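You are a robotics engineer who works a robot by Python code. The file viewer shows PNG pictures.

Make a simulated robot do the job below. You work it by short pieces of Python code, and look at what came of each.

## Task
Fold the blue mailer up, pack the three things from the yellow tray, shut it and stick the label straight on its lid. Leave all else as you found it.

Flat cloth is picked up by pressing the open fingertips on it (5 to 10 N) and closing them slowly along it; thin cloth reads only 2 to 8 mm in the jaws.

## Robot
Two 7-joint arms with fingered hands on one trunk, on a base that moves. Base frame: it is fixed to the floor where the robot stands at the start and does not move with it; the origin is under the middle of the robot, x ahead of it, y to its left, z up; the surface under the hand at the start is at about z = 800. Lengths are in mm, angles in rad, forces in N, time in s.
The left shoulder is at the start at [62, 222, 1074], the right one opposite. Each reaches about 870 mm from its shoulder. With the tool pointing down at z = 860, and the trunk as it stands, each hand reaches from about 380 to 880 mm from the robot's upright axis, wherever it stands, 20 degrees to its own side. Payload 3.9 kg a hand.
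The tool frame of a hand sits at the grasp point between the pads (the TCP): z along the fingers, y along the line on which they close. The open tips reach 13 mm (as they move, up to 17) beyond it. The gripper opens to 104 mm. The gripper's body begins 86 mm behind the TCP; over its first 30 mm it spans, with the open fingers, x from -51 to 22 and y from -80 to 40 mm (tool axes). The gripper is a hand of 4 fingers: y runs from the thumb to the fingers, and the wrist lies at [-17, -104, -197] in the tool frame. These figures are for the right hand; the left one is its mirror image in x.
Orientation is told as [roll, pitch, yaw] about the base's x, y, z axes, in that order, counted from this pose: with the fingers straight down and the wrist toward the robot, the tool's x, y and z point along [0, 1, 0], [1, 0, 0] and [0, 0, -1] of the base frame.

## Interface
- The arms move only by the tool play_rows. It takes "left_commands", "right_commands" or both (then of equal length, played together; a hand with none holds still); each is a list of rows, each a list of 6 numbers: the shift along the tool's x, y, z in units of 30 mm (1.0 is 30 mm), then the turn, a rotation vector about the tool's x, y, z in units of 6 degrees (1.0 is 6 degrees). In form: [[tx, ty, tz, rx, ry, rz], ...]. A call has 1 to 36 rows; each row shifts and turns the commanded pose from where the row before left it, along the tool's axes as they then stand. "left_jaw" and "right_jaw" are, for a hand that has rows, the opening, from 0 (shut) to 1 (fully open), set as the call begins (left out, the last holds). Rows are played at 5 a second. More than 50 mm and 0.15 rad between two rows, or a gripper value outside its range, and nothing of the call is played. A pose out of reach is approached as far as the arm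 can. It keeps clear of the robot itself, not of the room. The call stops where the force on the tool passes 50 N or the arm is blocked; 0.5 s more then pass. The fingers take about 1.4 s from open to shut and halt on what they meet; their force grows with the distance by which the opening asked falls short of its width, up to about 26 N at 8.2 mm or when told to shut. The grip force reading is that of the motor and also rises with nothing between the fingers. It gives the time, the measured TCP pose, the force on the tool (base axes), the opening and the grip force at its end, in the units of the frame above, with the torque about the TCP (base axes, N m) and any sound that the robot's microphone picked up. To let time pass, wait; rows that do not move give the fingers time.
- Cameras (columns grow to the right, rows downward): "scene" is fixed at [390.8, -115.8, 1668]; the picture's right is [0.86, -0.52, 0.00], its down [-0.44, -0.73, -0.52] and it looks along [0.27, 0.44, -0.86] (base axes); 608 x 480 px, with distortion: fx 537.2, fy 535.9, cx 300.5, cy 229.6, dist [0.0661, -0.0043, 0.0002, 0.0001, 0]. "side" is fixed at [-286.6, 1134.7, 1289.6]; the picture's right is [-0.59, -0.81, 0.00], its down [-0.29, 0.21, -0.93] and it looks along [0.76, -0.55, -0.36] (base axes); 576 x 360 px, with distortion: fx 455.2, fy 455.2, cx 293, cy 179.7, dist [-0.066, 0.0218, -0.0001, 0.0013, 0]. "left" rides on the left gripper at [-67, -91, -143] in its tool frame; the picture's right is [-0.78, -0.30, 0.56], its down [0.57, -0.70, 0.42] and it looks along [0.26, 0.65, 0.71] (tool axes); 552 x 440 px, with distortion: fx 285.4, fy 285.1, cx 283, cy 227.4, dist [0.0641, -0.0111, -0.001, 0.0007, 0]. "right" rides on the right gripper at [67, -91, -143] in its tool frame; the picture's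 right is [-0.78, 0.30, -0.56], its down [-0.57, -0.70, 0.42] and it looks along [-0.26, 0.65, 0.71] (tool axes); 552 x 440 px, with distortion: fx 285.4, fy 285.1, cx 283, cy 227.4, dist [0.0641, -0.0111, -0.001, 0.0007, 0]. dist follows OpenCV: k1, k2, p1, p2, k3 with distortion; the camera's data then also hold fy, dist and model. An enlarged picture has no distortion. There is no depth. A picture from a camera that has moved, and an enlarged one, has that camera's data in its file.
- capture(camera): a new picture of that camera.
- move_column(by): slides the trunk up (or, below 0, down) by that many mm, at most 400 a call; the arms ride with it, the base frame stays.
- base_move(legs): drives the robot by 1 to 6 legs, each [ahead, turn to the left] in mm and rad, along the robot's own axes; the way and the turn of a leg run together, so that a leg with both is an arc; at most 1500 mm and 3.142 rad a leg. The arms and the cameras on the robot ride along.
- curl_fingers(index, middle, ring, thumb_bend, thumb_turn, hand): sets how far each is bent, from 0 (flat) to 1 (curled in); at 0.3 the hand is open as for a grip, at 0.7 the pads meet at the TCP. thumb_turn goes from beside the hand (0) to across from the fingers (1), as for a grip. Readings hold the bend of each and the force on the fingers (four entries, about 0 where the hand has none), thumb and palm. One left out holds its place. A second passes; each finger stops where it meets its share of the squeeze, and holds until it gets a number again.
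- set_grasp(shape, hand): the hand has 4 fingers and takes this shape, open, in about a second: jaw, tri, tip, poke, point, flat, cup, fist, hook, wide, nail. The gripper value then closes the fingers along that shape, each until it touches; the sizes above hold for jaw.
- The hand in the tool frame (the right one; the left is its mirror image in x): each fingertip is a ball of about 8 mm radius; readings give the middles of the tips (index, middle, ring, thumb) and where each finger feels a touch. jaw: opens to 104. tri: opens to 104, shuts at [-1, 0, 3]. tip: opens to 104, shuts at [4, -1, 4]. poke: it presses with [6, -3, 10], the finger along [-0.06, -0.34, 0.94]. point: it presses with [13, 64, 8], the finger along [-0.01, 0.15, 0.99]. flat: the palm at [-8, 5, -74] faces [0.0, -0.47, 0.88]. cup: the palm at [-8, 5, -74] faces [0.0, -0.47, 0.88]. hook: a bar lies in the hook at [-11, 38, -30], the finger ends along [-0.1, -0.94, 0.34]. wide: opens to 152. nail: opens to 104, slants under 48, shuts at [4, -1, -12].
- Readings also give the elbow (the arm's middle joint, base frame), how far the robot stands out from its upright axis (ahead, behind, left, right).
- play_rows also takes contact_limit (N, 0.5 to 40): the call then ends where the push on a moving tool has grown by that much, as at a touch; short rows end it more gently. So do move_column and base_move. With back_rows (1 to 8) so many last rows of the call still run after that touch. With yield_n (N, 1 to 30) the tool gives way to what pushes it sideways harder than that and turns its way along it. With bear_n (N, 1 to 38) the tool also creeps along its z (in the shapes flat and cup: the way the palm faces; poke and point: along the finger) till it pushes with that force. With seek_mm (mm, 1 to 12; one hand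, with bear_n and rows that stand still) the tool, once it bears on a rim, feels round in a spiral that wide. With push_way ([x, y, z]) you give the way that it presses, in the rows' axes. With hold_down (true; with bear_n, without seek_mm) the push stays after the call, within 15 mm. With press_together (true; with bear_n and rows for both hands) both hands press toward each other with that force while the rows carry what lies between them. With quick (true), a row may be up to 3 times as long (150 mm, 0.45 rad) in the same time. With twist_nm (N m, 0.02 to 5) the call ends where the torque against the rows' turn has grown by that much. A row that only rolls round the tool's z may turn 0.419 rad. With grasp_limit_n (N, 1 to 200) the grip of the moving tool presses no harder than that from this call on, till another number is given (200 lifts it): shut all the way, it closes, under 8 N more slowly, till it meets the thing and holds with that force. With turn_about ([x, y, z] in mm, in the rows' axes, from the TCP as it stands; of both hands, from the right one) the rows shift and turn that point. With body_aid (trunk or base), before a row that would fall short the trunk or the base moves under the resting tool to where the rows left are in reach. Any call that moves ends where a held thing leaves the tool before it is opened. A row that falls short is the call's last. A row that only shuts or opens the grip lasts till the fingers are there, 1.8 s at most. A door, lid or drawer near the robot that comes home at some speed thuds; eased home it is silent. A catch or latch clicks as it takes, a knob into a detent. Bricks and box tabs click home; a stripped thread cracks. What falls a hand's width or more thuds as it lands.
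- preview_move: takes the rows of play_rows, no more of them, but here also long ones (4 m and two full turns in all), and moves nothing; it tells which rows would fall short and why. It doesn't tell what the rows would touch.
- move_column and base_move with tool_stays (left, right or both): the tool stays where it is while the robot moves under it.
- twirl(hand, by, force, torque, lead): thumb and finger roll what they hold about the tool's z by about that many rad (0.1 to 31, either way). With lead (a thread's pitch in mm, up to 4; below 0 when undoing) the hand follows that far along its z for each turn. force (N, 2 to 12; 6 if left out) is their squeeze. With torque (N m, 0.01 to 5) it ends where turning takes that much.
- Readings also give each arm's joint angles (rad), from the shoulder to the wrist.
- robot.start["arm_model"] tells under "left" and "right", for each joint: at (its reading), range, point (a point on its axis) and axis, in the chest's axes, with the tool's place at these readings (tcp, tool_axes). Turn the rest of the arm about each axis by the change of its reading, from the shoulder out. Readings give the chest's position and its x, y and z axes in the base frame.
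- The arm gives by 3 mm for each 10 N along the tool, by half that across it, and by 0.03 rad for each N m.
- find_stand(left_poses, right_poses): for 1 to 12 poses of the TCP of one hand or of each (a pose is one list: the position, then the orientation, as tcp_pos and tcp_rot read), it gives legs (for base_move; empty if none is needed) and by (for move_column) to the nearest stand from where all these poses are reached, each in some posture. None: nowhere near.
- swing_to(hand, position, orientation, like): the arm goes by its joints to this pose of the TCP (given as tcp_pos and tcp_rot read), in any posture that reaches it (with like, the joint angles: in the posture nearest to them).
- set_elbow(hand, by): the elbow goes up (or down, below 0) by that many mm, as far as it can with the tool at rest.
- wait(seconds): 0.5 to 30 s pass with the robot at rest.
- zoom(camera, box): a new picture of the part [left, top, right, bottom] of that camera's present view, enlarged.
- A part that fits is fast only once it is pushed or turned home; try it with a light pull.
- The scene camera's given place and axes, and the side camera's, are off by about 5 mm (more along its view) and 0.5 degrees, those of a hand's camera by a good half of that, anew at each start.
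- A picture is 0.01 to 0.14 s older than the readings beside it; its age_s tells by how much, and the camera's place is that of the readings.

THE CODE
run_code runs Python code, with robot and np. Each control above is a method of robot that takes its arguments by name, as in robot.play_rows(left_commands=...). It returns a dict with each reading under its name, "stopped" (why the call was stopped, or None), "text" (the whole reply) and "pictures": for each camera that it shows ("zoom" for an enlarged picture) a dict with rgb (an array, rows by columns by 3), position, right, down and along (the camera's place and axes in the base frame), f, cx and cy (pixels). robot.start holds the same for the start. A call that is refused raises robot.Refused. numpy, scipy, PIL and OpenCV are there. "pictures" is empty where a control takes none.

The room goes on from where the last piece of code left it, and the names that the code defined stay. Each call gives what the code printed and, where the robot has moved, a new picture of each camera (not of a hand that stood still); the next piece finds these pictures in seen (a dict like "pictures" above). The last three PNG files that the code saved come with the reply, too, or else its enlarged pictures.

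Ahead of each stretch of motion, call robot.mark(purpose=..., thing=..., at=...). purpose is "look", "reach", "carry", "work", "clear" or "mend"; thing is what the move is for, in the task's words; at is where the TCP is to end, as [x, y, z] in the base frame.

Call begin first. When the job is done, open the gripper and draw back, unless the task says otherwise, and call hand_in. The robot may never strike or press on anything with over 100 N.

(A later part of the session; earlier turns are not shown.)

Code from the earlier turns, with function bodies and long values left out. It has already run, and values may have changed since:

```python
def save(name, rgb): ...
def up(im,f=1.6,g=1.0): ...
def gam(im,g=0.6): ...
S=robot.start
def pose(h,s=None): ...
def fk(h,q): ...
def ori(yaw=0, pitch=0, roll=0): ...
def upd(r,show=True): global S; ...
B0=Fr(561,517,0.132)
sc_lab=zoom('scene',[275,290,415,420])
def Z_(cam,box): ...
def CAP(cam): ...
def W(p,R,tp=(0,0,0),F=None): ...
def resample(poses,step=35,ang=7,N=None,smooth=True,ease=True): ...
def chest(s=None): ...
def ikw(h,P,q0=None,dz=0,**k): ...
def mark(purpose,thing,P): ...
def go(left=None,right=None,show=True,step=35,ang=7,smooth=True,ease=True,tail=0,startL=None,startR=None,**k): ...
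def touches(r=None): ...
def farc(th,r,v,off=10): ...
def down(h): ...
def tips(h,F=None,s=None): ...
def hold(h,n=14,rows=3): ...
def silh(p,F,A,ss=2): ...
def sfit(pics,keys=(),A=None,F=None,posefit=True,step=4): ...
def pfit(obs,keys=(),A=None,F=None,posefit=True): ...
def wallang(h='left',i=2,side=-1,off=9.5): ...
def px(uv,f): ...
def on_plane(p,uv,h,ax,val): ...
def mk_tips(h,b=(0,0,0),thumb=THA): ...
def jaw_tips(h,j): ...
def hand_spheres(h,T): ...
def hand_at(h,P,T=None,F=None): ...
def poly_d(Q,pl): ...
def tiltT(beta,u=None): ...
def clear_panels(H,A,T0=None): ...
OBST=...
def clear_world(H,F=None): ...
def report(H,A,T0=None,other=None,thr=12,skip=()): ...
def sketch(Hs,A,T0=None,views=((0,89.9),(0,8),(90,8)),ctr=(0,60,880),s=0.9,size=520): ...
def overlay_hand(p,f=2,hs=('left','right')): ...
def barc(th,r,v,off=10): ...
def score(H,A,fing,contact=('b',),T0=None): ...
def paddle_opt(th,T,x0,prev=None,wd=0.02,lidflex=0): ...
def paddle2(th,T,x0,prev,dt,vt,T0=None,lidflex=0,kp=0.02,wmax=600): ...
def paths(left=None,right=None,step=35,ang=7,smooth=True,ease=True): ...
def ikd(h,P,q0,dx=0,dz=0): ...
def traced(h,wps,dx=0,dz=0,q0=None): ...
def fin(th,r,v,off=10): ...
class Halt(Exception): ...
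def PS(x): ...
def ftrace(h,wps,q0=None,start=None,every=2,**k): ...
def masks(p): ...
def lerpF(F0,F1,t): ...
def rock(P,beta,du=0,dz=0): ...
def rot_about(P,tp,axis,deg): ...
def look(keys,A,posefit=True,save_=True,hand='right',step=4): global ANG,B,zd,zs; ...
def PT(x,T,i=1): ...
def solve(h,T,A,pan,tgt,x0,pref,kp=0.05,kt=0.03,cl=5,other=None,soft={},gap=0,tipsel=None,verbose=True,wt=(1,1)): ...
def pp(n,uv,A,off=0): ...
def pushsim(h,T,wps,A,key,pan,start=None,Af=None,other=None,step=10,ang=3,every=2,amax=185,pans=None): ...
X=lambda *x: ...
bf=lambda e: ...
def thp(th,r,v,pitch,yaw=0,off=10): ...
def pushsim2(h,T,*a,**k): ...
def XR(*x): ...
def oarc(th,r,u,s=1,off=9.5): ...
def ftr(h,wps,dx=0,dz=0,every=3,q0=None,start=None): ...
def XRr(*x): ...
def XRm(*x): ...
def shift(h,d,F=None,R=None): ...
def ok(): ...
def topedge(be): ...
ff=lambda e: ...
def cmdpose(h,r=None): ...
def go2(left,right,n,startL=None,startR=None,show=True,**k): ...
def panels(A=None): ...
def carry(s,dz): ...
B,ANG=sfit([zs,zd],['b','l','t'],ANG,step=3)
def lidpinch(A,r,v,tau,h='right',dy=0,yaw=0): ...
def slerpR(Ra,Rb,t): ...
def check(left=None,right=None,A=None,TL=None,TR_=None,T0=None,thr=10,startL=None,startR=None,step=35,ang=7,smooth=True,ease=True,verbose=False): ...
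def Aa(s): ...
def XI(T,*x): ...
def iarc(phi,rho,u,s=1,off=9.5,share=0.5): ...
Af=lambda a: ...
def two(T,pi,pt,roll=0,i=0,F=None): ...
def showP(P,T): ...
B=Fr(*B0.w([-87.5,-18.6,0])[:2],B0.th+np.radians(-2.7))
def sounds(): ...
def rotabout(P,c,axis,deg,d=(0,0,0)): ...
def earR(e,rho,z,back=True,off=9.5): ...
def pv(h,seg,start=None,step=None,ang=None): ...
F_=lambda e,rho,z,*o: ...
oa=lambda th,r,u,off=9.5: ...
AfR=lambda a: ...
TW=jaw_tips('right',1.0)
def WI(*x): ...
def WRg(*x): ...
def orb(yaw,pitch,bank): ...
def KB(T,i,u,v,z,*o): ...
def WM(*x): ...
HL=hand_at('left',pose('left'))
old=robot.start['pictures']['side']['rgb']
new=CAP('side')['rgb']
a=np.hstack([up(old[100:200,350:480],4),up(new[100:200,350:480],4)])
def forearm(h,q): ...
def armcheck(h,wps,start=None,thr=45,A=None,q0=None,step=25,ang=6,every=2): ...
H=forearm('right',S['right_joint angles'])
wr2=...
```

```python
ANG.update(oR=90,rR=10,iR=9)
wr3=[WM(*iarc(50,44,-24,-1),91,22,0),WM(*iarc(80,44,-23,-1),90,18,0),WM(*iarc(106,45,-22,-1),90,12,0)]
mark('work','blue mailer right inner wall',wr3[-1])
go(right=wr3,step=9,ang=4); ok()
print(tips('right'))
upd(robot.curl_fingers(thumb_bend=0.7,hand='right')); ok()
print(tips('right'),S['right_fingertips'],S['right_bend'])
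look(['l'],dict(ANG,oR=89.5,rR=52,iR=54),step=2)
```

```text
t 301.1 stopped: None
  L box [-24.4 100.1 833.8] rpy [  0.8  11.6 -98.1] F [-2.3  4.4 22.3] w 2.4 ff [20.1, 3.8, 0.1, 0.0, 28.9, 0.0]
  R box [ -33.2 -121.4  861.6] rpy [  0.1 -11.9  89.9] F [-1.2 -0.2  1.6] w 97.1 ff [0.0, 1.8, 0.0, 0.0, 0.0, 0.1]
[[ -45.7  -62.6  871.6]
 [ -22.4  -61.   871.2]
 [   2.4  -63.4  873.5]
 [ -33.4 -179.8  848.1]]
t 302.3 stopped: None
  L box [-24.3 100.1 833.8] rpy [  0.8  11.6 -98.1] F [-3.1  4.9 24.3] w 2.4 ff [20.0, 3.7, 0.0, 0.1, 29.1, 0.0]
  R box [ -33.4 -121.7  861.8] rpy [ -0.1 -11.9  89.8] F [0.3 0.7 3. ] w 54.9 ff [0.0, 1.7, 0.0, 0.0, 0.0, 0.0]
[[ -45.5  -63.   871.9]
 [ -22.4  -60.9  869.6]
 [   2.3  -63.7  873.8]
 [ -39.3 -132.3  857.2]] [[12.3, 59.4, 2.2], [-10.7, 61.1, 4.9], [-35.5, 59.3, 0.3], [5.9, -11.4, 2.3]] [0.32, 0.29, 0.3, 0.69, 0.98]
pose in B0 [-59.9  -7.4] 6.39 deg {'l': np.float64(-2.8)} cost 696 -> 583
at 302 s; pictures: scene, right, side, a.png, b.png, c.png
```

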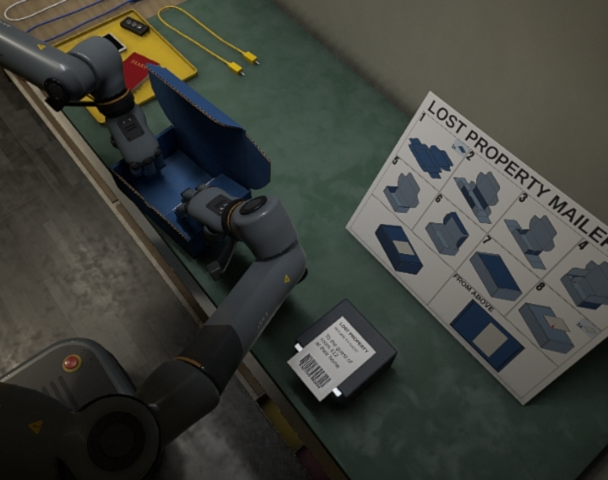

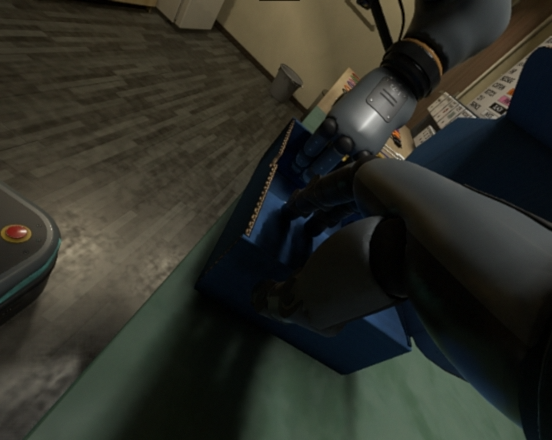

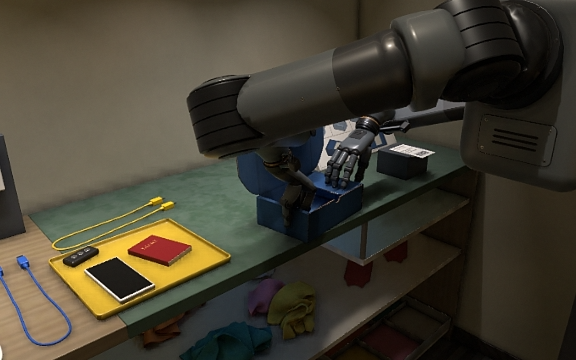

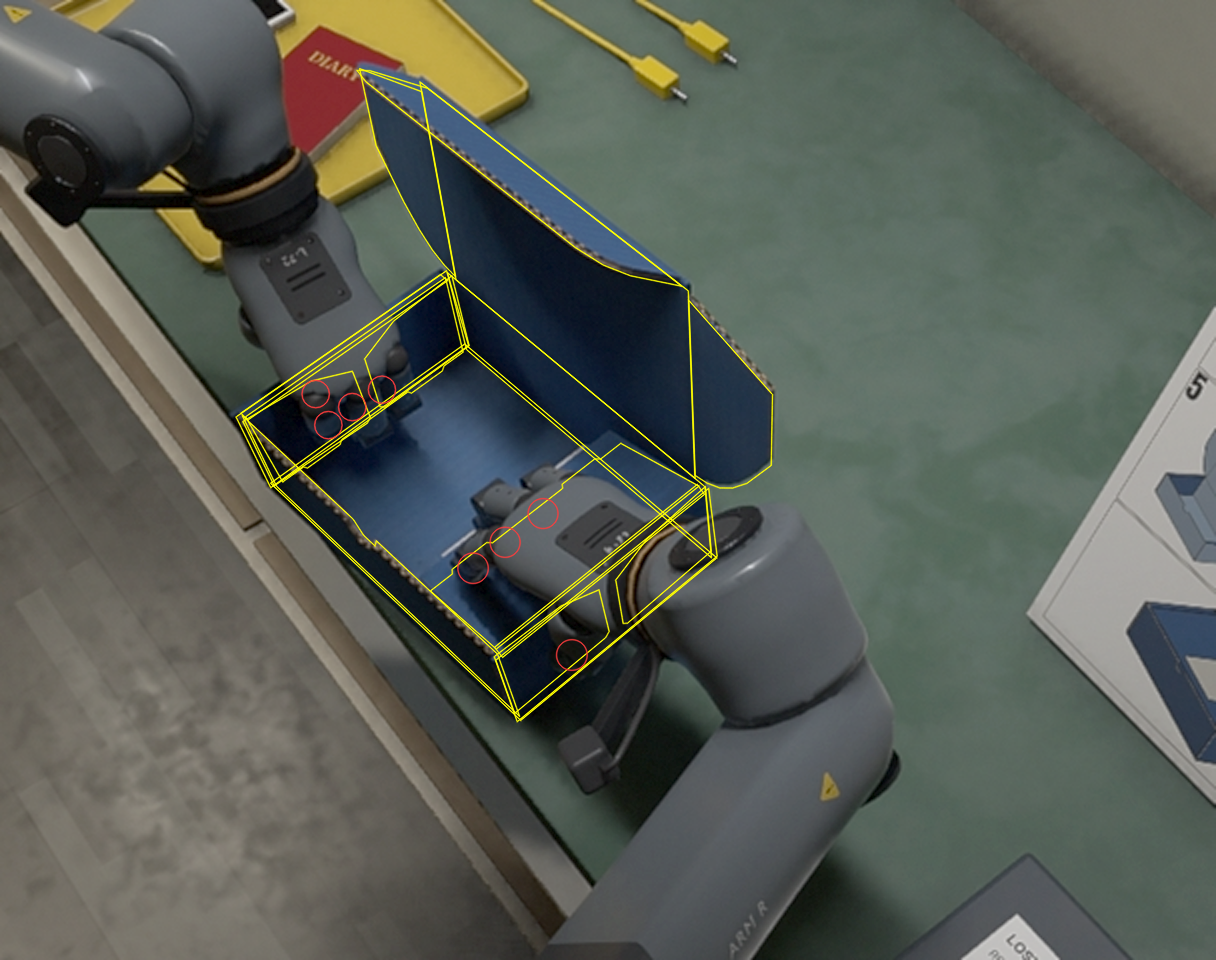

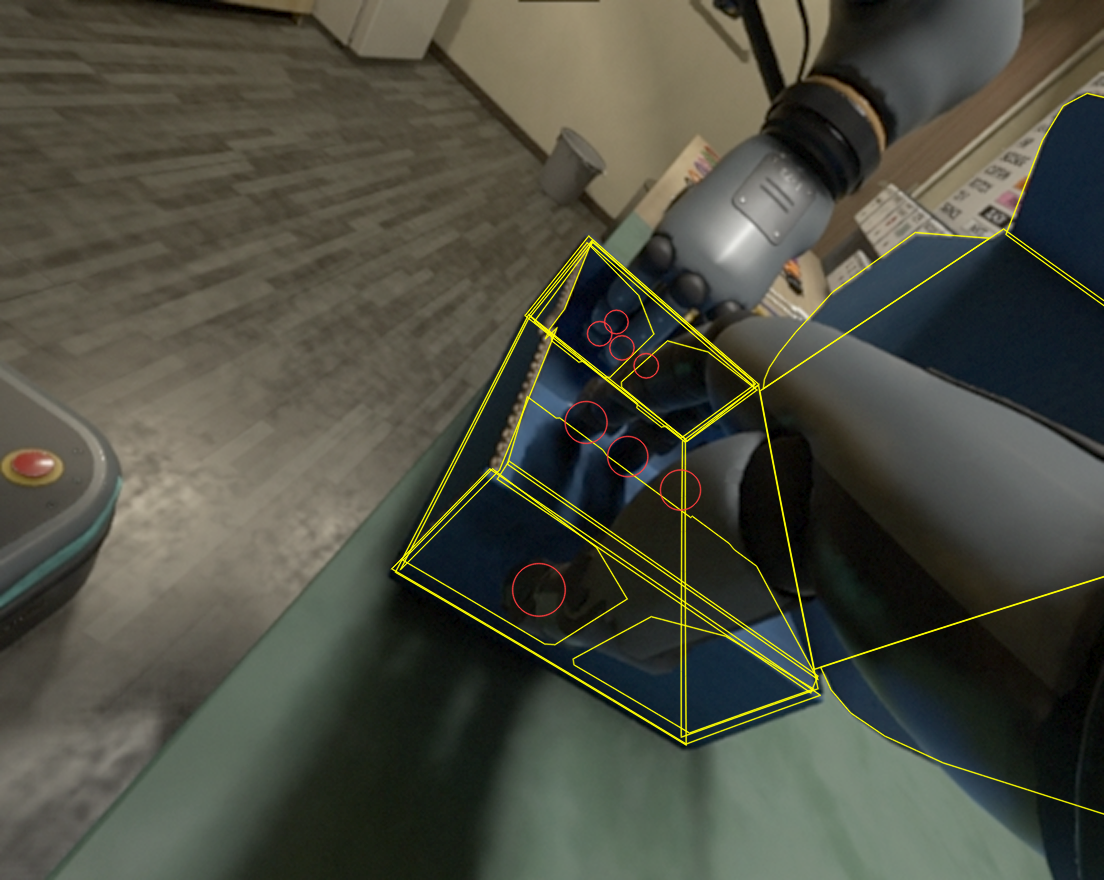

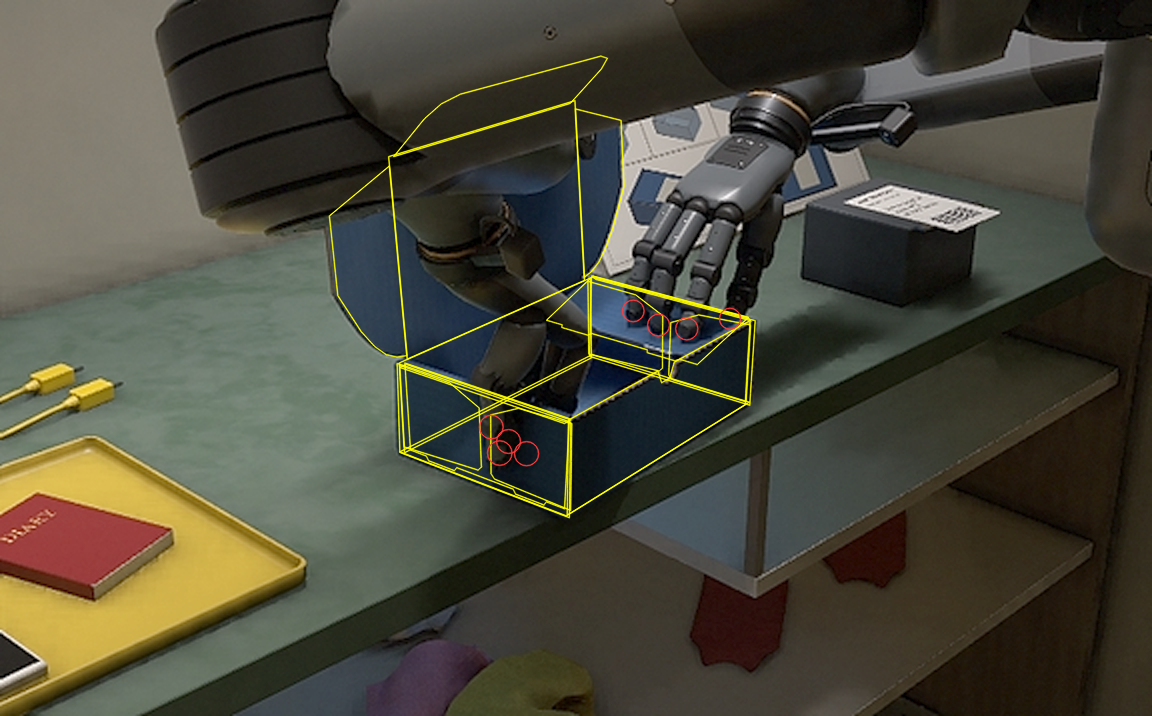

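```python
T3=np.array(S['right_fingertips'])
w5=[PT(np.array([-39,-129.5,851,90,6,0.]),T3,3),PT(np.array([-38,-128.5,844,90,0,0.]),T3,3)]
for w in w5: showP(w,T3)
mark('work','blue mailer right inner wall',w5[-1])
go(right=w5,step=7,ang=3,startR=cmdpose('right')); ok()
print(tips('right'))
assert tips('right')[1,1]<-53 and S['right_finger forces'][1]+S['right_finger forces'][0]>0.6
upd(robot.curl_fingers(index=0.66,middle=0.66,ring=0.66,hand='right')); ok()
print(tips('right'),S['right_fingertips'],S['right_bend'],sounds())
save('a.png',gam(up(Z_('side',[290,150,390,220])['rgb'],2),0.5)); save('b.png',gam(up(CAP('left')['rgb'],2),0.55))
```

```text
[ 0. -6. 90.] [[-45.0, -59.0, 859.0], [-22.0, -57.0, 856.0], [2.0, -59.0, 860.0], [-39.0, -129.0, 851.0]]
[ 0.  0. 90.] [[-44.0, -58.0, 844.0], [-21.0, -56.0, 841.0], [3.0, -58.0, 846.0], [-38.0, -128.0, 844.0]]
t 303.8 stopped: None
  L box [-25.3 100.9 833.8] rpy [  0.8  11.6 -98.5] F [-2.2  5.3 22.9] w 2.4 ff [20.0, 3.8, 0.1, 0.1, 28.9, 0.1]
  R box [ -31.8 -115.5  849.3] rpy [ 0.1 -0.2 90.4] F [-0.3  0.5  3.6] w 53.9 ff [0.1, 2.4, 0.0, 0.1, 0.1, 0.1]
[[ -44.4  -56.2  847.3]
 [ -21.1  -56.3  845.7]
 [   3.4  -56.   849.1]
 [ -37.9 -125.9  846.2]]
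t 305.0 stopped: None
  L box [-25.7 101.1 831.6] rpy [  0.8  11.5 -98.5] F [-0.4  0.1 22. ] w 2.4 ff [20.7, 4.8, 0.0, 0.0, 26.6, 0.0]
  R box [ -33.5 -113.7  847.1] rpy [ 0.2  0.  90.6] F [-0.1  5.  -0.7] w 20.6 ff [2.2, 0.0, 2.5, 0.1, 0.0, 0.0]
[[ -43.8  -87.5  841.1]
 [ -23.7  -71.5  842.5]
 [  -2.7  -88.5  845.7]
 [ -39.1 -122.4  844.6]] [[10.0, 26.3, 6.0], [-10.3, 42.1, 4.6], [-31.1, 24.9, 1.3], [5.6, -8.6, 2.5]] [0.54, 0.43, 0.58, 0.71, 0.98] []
at 305 s; pictures: scene, right, side, a.png, b.png
```

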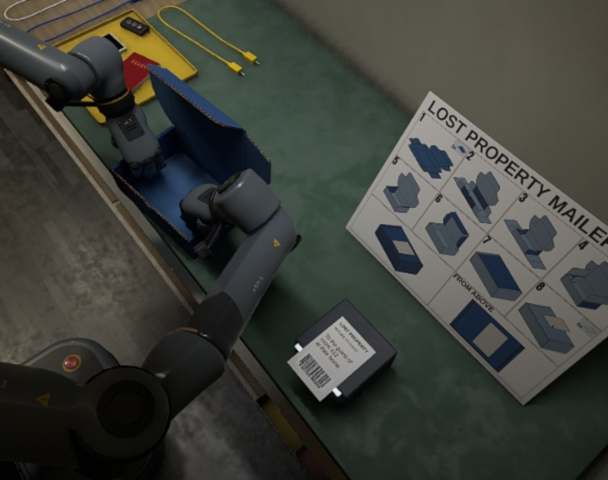

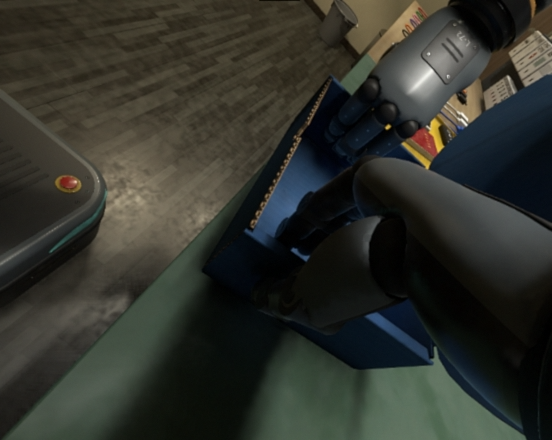

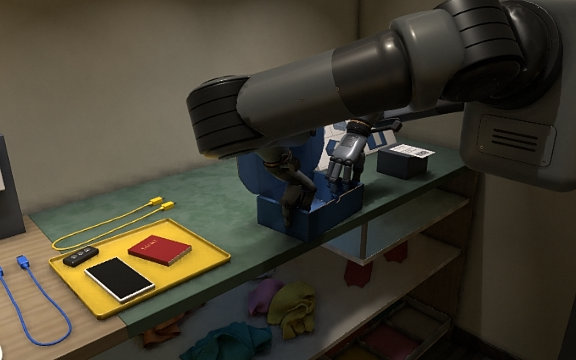

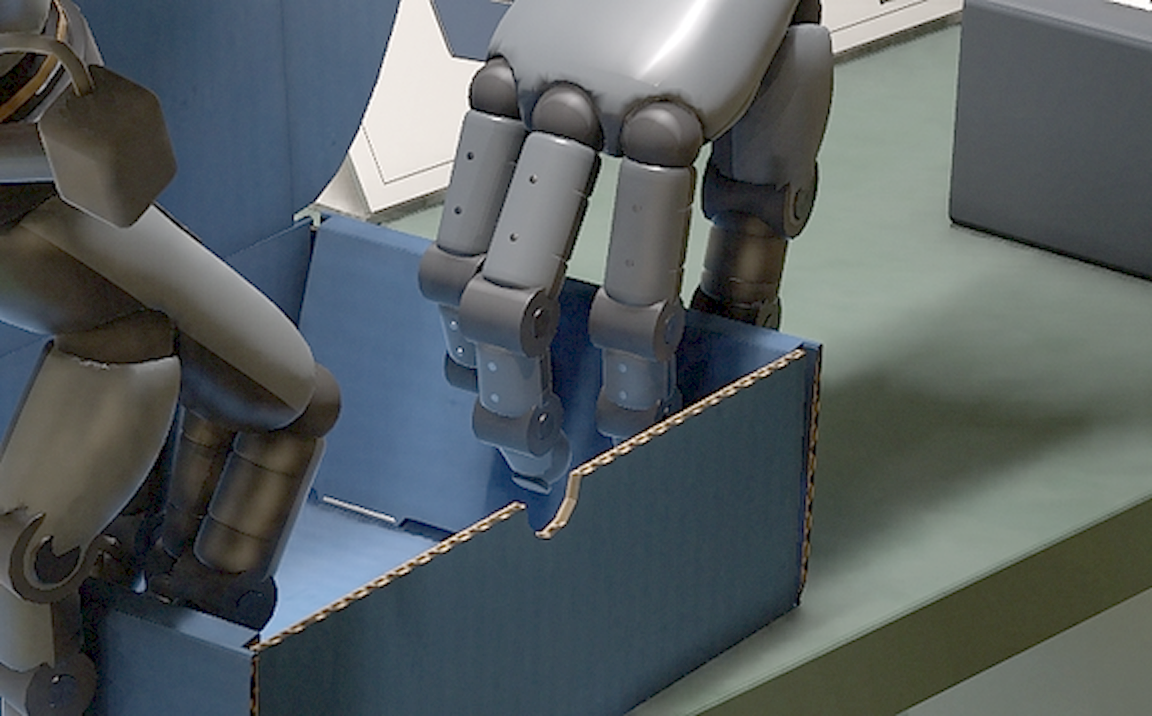

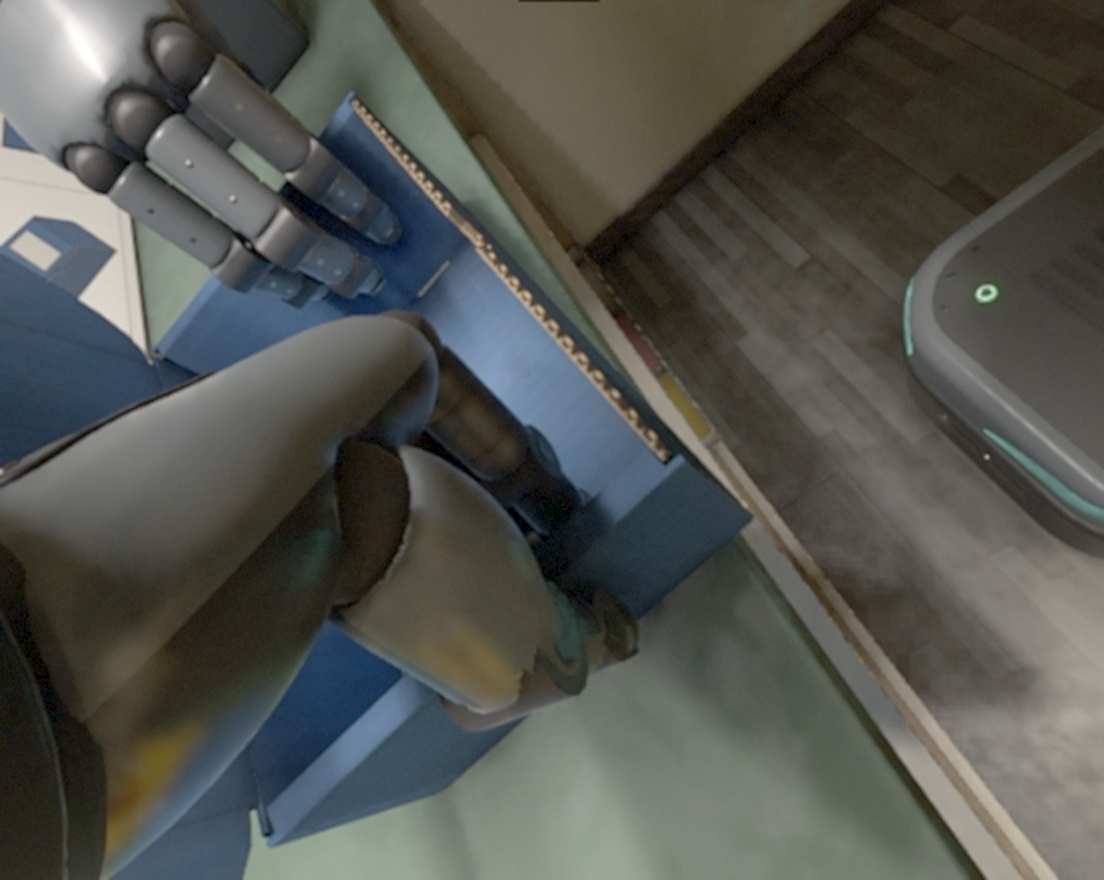

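```python
Pp=W((-33,-112,845),ori(90,0,0))
mark('work','blue mailer right inner wall tabs',Pp)
go2(None,[Pp,Pp],[2,3],right_jaw=0.0,grasp_limit_n=16,startR=cmdpose('right')); ok()
print(tips('right'),sounds())
if not sounds():
    upd(robot.play_rows(right_commands=[[0.]*6]*6,bear_n=16,push_way=down('right'))); ok()
    print(tips('right'),sounds())
save('a.png',gam(up(Z_('side',[290,150,390,220])['rgb'],2),0.5)); save('b.png',gam(up(Z_('left',[60,30,260,190])['rgb'],2),0.55))
```

```text
t 306.6 stopped: None
  L box [-25.   97.9 830.7] rpy [  1.1  11.4 -98.5] F [ 0.4 -4.3 23. ] w 2.6 ff [22.4, 7.0, 0.0, 0.0, 25.2, 0.0]
  R box [ -32.6 -113.7  844.3] rpy [ 0.1 -0.1 90.1] F [0.3 2.7 0.9] w 24.5 ff [1.1, 0.9, 0.9, 0.0, 0.0, 0.0]
[[ -42.2  -91.7  840.6]
 [ -21.4  -91.5  840.3]
 [  -1.2  -93.4  844.8]
 [ -33.1 -132.6  841. ]] []
t 308.1 stopped: None
  L box [-25.2  97.8 830.6] rpy [  1.3  11.3 -98.5] F [ 1.5 -3.6 23.6] w 2.6 ff [22.6, 6.8, 0.1, 0.0, 25.7, 0.1]
  R box [ -31.2 -112.8  842.2] rpy [-0.2 -0.7 89.8] F [-0.8  2.3 15.5] w 22.4 ff [10.5, 4.5, 2.1, 0.0, 12.6, 0.1]
[[ -39.   -93.7  838.7]
 [ -20.1  -93.9  839.8]
 [   0.4  -95.4  842.5]
 [ -31.3 -124.7  840.6]] []
at 308 s; pictures: scene, right, side, a.png, b.png
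```

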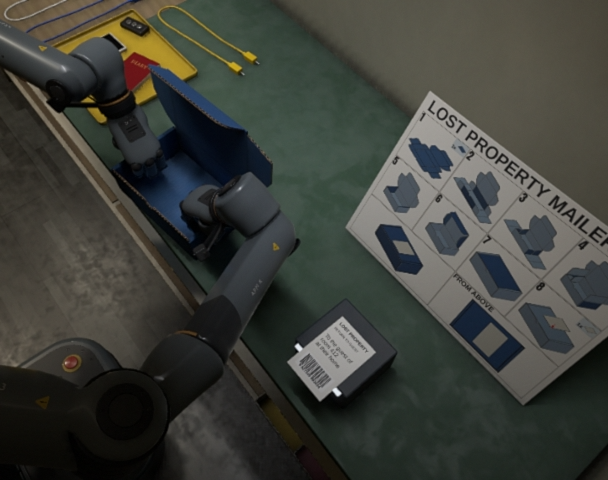

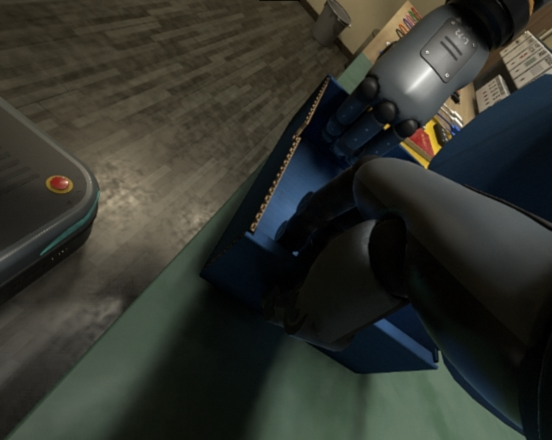

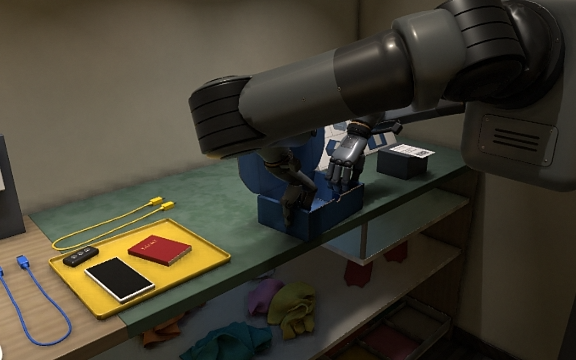

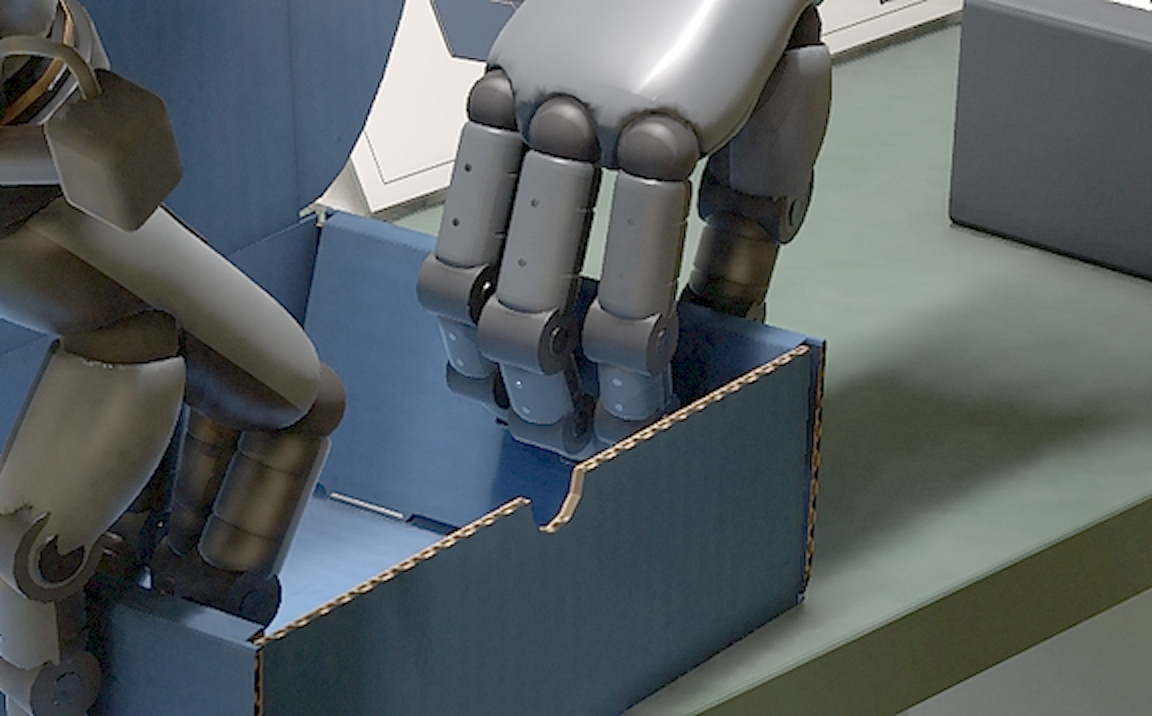

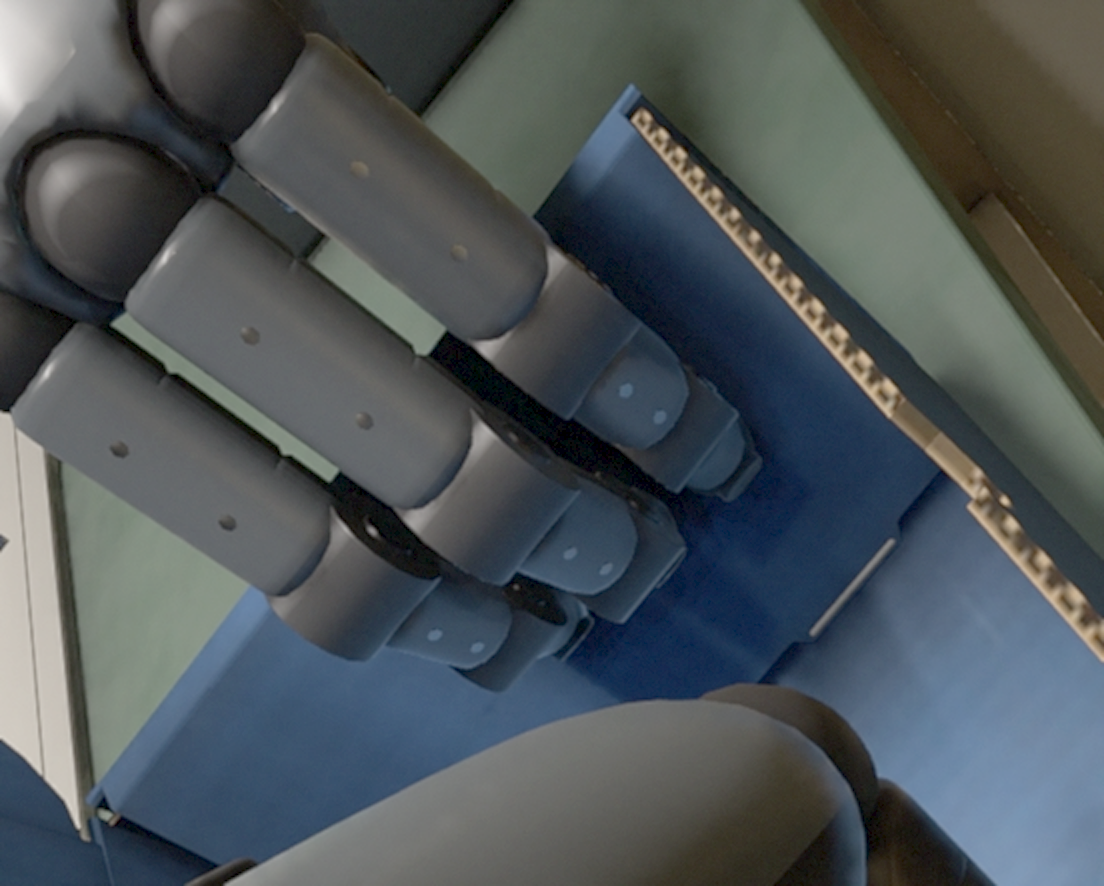

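```python
Pp=W((-32,-112.5,844.5),ori(90,2,0))
mark('work','blue mailer right inner wall tabs',Pp)
go2(None,[Pp,Pp],[2,4],right_jaw=0.0,grasp_limit_n=200,startR=cmdpose('right')); ok()
print(tips('right'),sounds())
save('a.png',gam(up(Z_('side',[290,150,390,220])['rgb'],2),0.5)); save('b.png',gam(up(Z_('left',[60,30,260,190])['rgb'],2),0.55))
```

```text
t 309.3 stopped: None
  L box [-25.1  97.8 830.5] rpy [  1.1  11.5 -98.4] F [ 0.4 -3.2 24.7] w 2.3 ff [22.3, 6.7, 0.1, 0.0, 26.2, 0.0]
  R box [ -31.6 -112.   844. ] rpy [ 0.1 -1.9 89.9] F [-0.1  2.3  4.7] w 20.6 ff [13.5, 5.7, 2.3, 0.0, 20.5, 0.0]
[[ -39.5  -92.8  842.2]
 [ -20.6  -93.   841.9]
 [   0.   -94.5  844.4]
 [ -32.  -122.5  842.8]] []
at 309 s; pictures: scene, side, a.png, b.png
```

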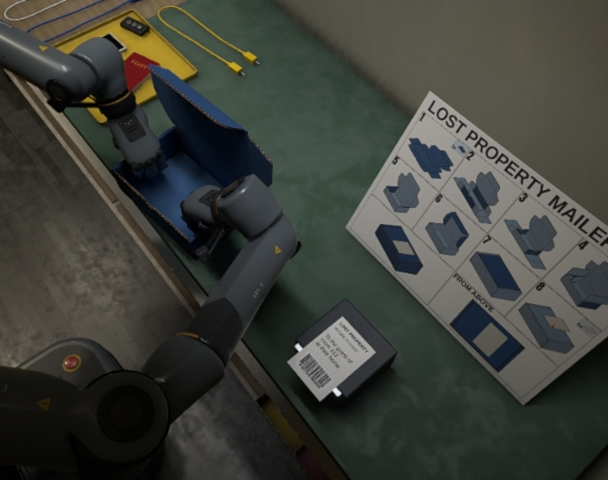

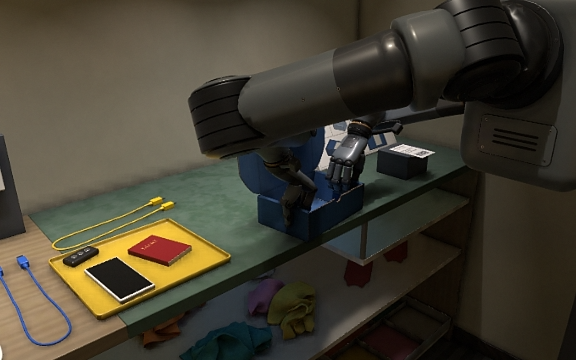

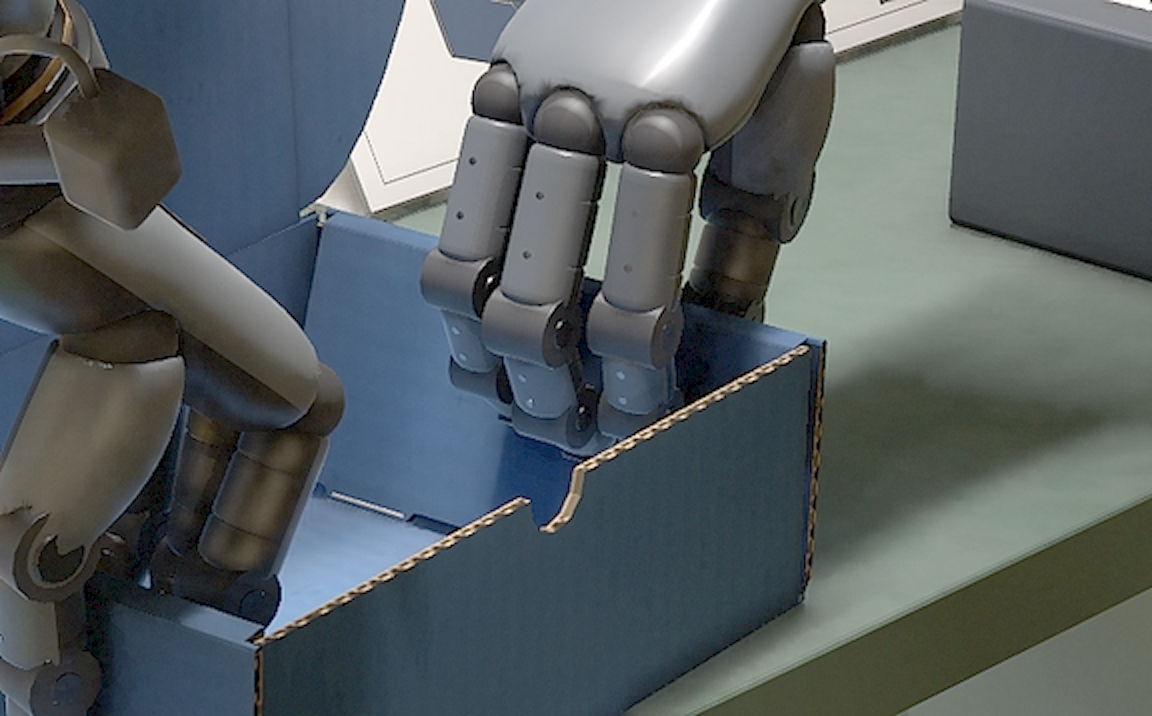

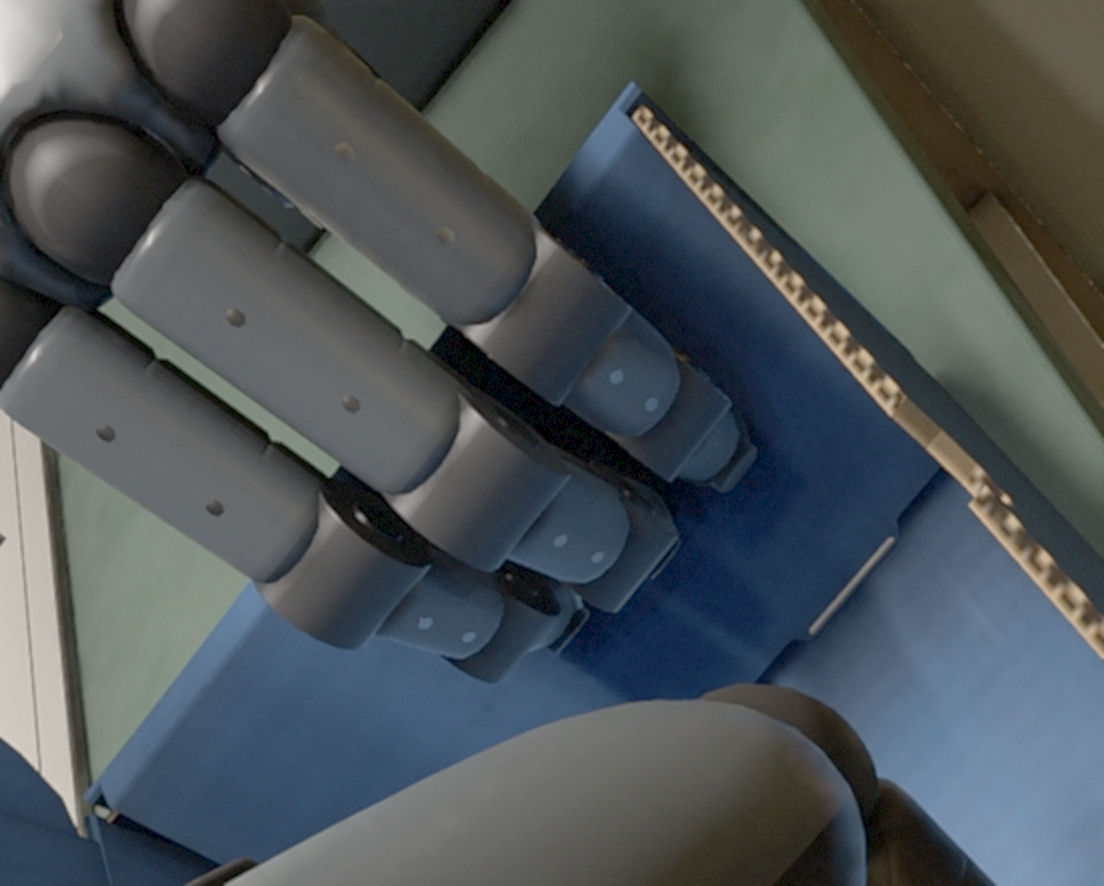

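```python
pc,Rc=cmdpose('right'); cw=np.array([0,-3,2.])
Rn=B.R@ori(90,13,0); P1_=(pc+Rc@cw-Rn@cw+[0,0,1.5],Rn)
mark('work','blue mailer right inner wall tabs',P1_)
go2(None,[P1_,P1_],[4,2],startR=(pc,Rc)); ok()
print(tips('right'),sounds())
save('a.png',gam(up(Z_('side',[290,150,390,220])['rgb'],2),0.5)); save('b.png',gam(up(Z_('left',[60,30,260,190])['rgb'],2),0.55))
```

```text
t 310.7 stopped: None
  L box [-24.7  98.3 830.3] rpy [  1.1  11.6 -98.4] F [-0.6  0.5 25.1] w 2.3 ff [20.8, 6.3, 0.1, 0.1, 27.8, 0.0]
  R box [ -32.3 -115.9  841.6] rpy [  0.4 -12.6  90.1] F [-1.1 -2.3 -1.2] w 16.5 ff [11.1, 3.9, 0.6, 0.0, 18.3, 0.0]
[[ -39.9 -102.9  841.6]
 [ -20.3 -101.3  842.7]
 [  -1.4 -100.6  845.5]
 [ -32.3 -123.   841. ]] []
at 311 s; pictures: scene, right, side, a.png, b.png
```

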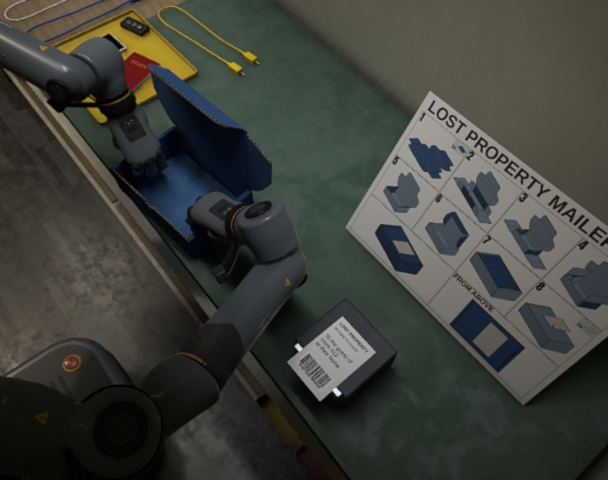

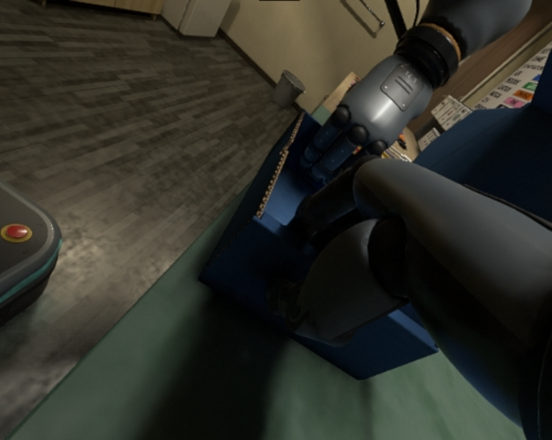

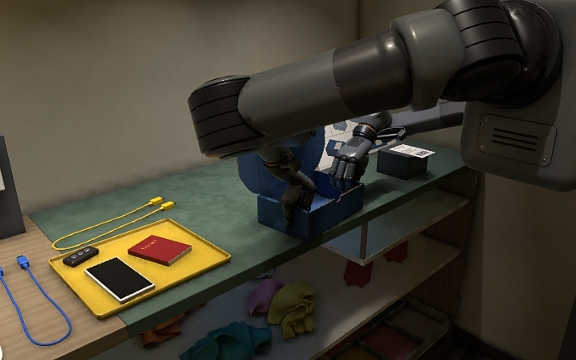

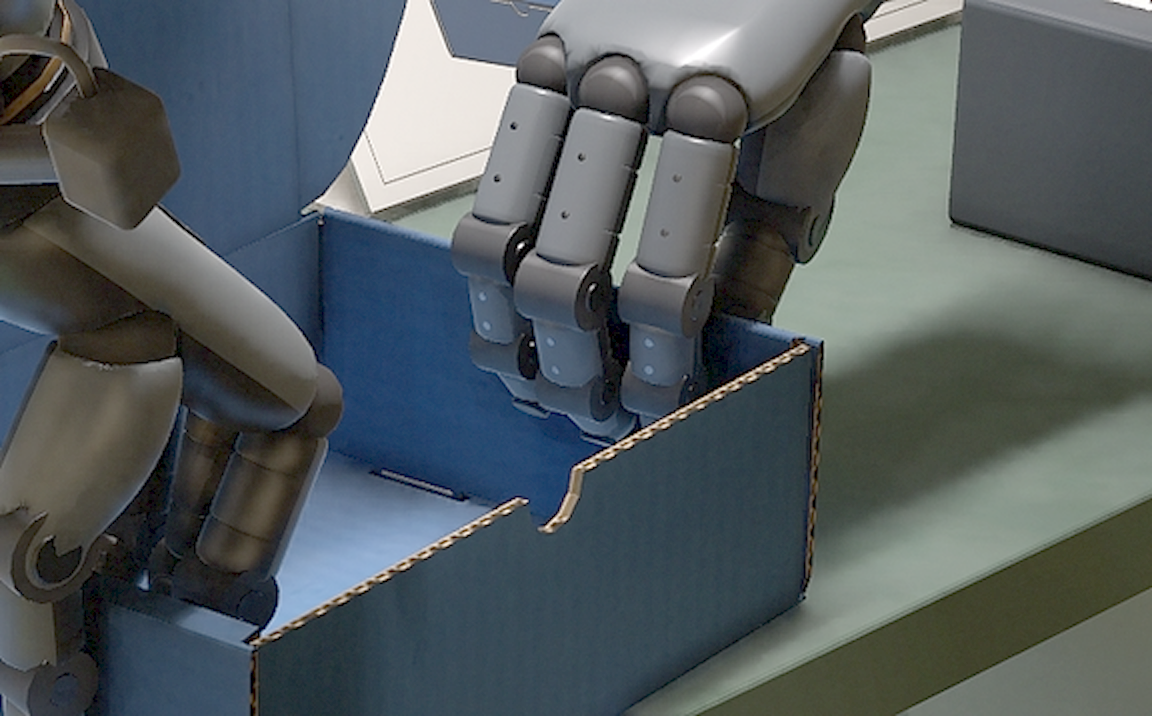

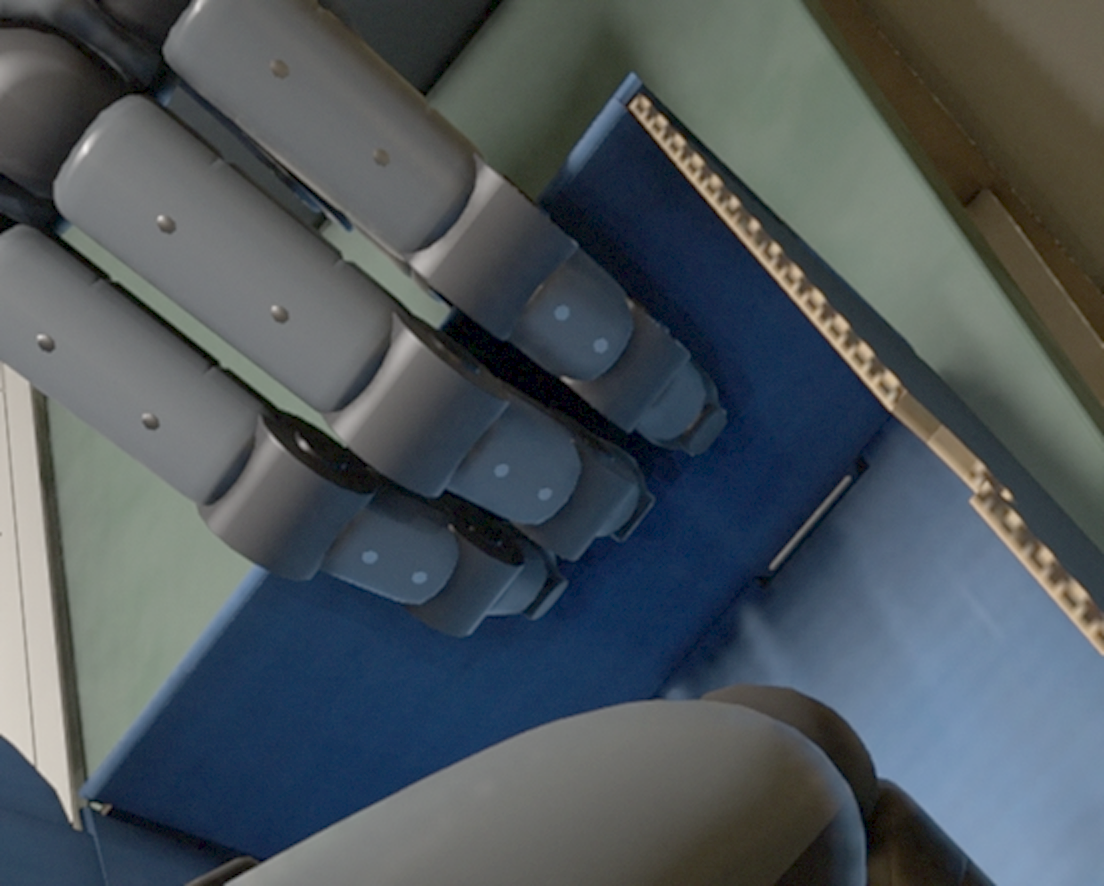

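```python
pc,Rc=cmdpose('right'); cw=np.array([0,2,2.])
Rn=B.R@ori(90,-3,0); P1_=(pc+Rc@cw-Rn@cw,Rn)
mark('work','blue mailer right inner wall tabs',P1_)
go2(None,[P1_,P1_],[5,2],startR=(pc,Rc),bear_n=16,push_way=down('right')); ok()
print(tips('right'),sounds())
save('a.png',gam(up(Z_('side',[290,150,390,220])['rgb'],2),0.5)); save('b.png',gam(up(Z_('left',[60,30,260,190])['rgb'],2),0.55))
```

```text
t 312.4 stopped: None
  L box [-25.   98.3 830.3] rpy [  1.2  11.6 -98.5] F [ 2.  -1.3 23.3] w 2.3 ff [21.2, 6.5, 0.1, 0.0, 26.9, 0.0]
  R box [ -32.6 -114.8  841.3] rpy [-0.5  2.1 89.8] F [-5.1 -5.6 18.7] w 15.3 ff [13.1, 4.6, 0.0, 0.0, 23.9, 0.0]
[[ -41.  -102.   838.6]
 [ -21.8 -101.8  839.6]
 [  -1.8  -99.9  841.3]
 [ -32.1 -122.3  842.5]] ['heard: click, click']
at 312 s; pictures: scene, right, side, a.png, b.png
```

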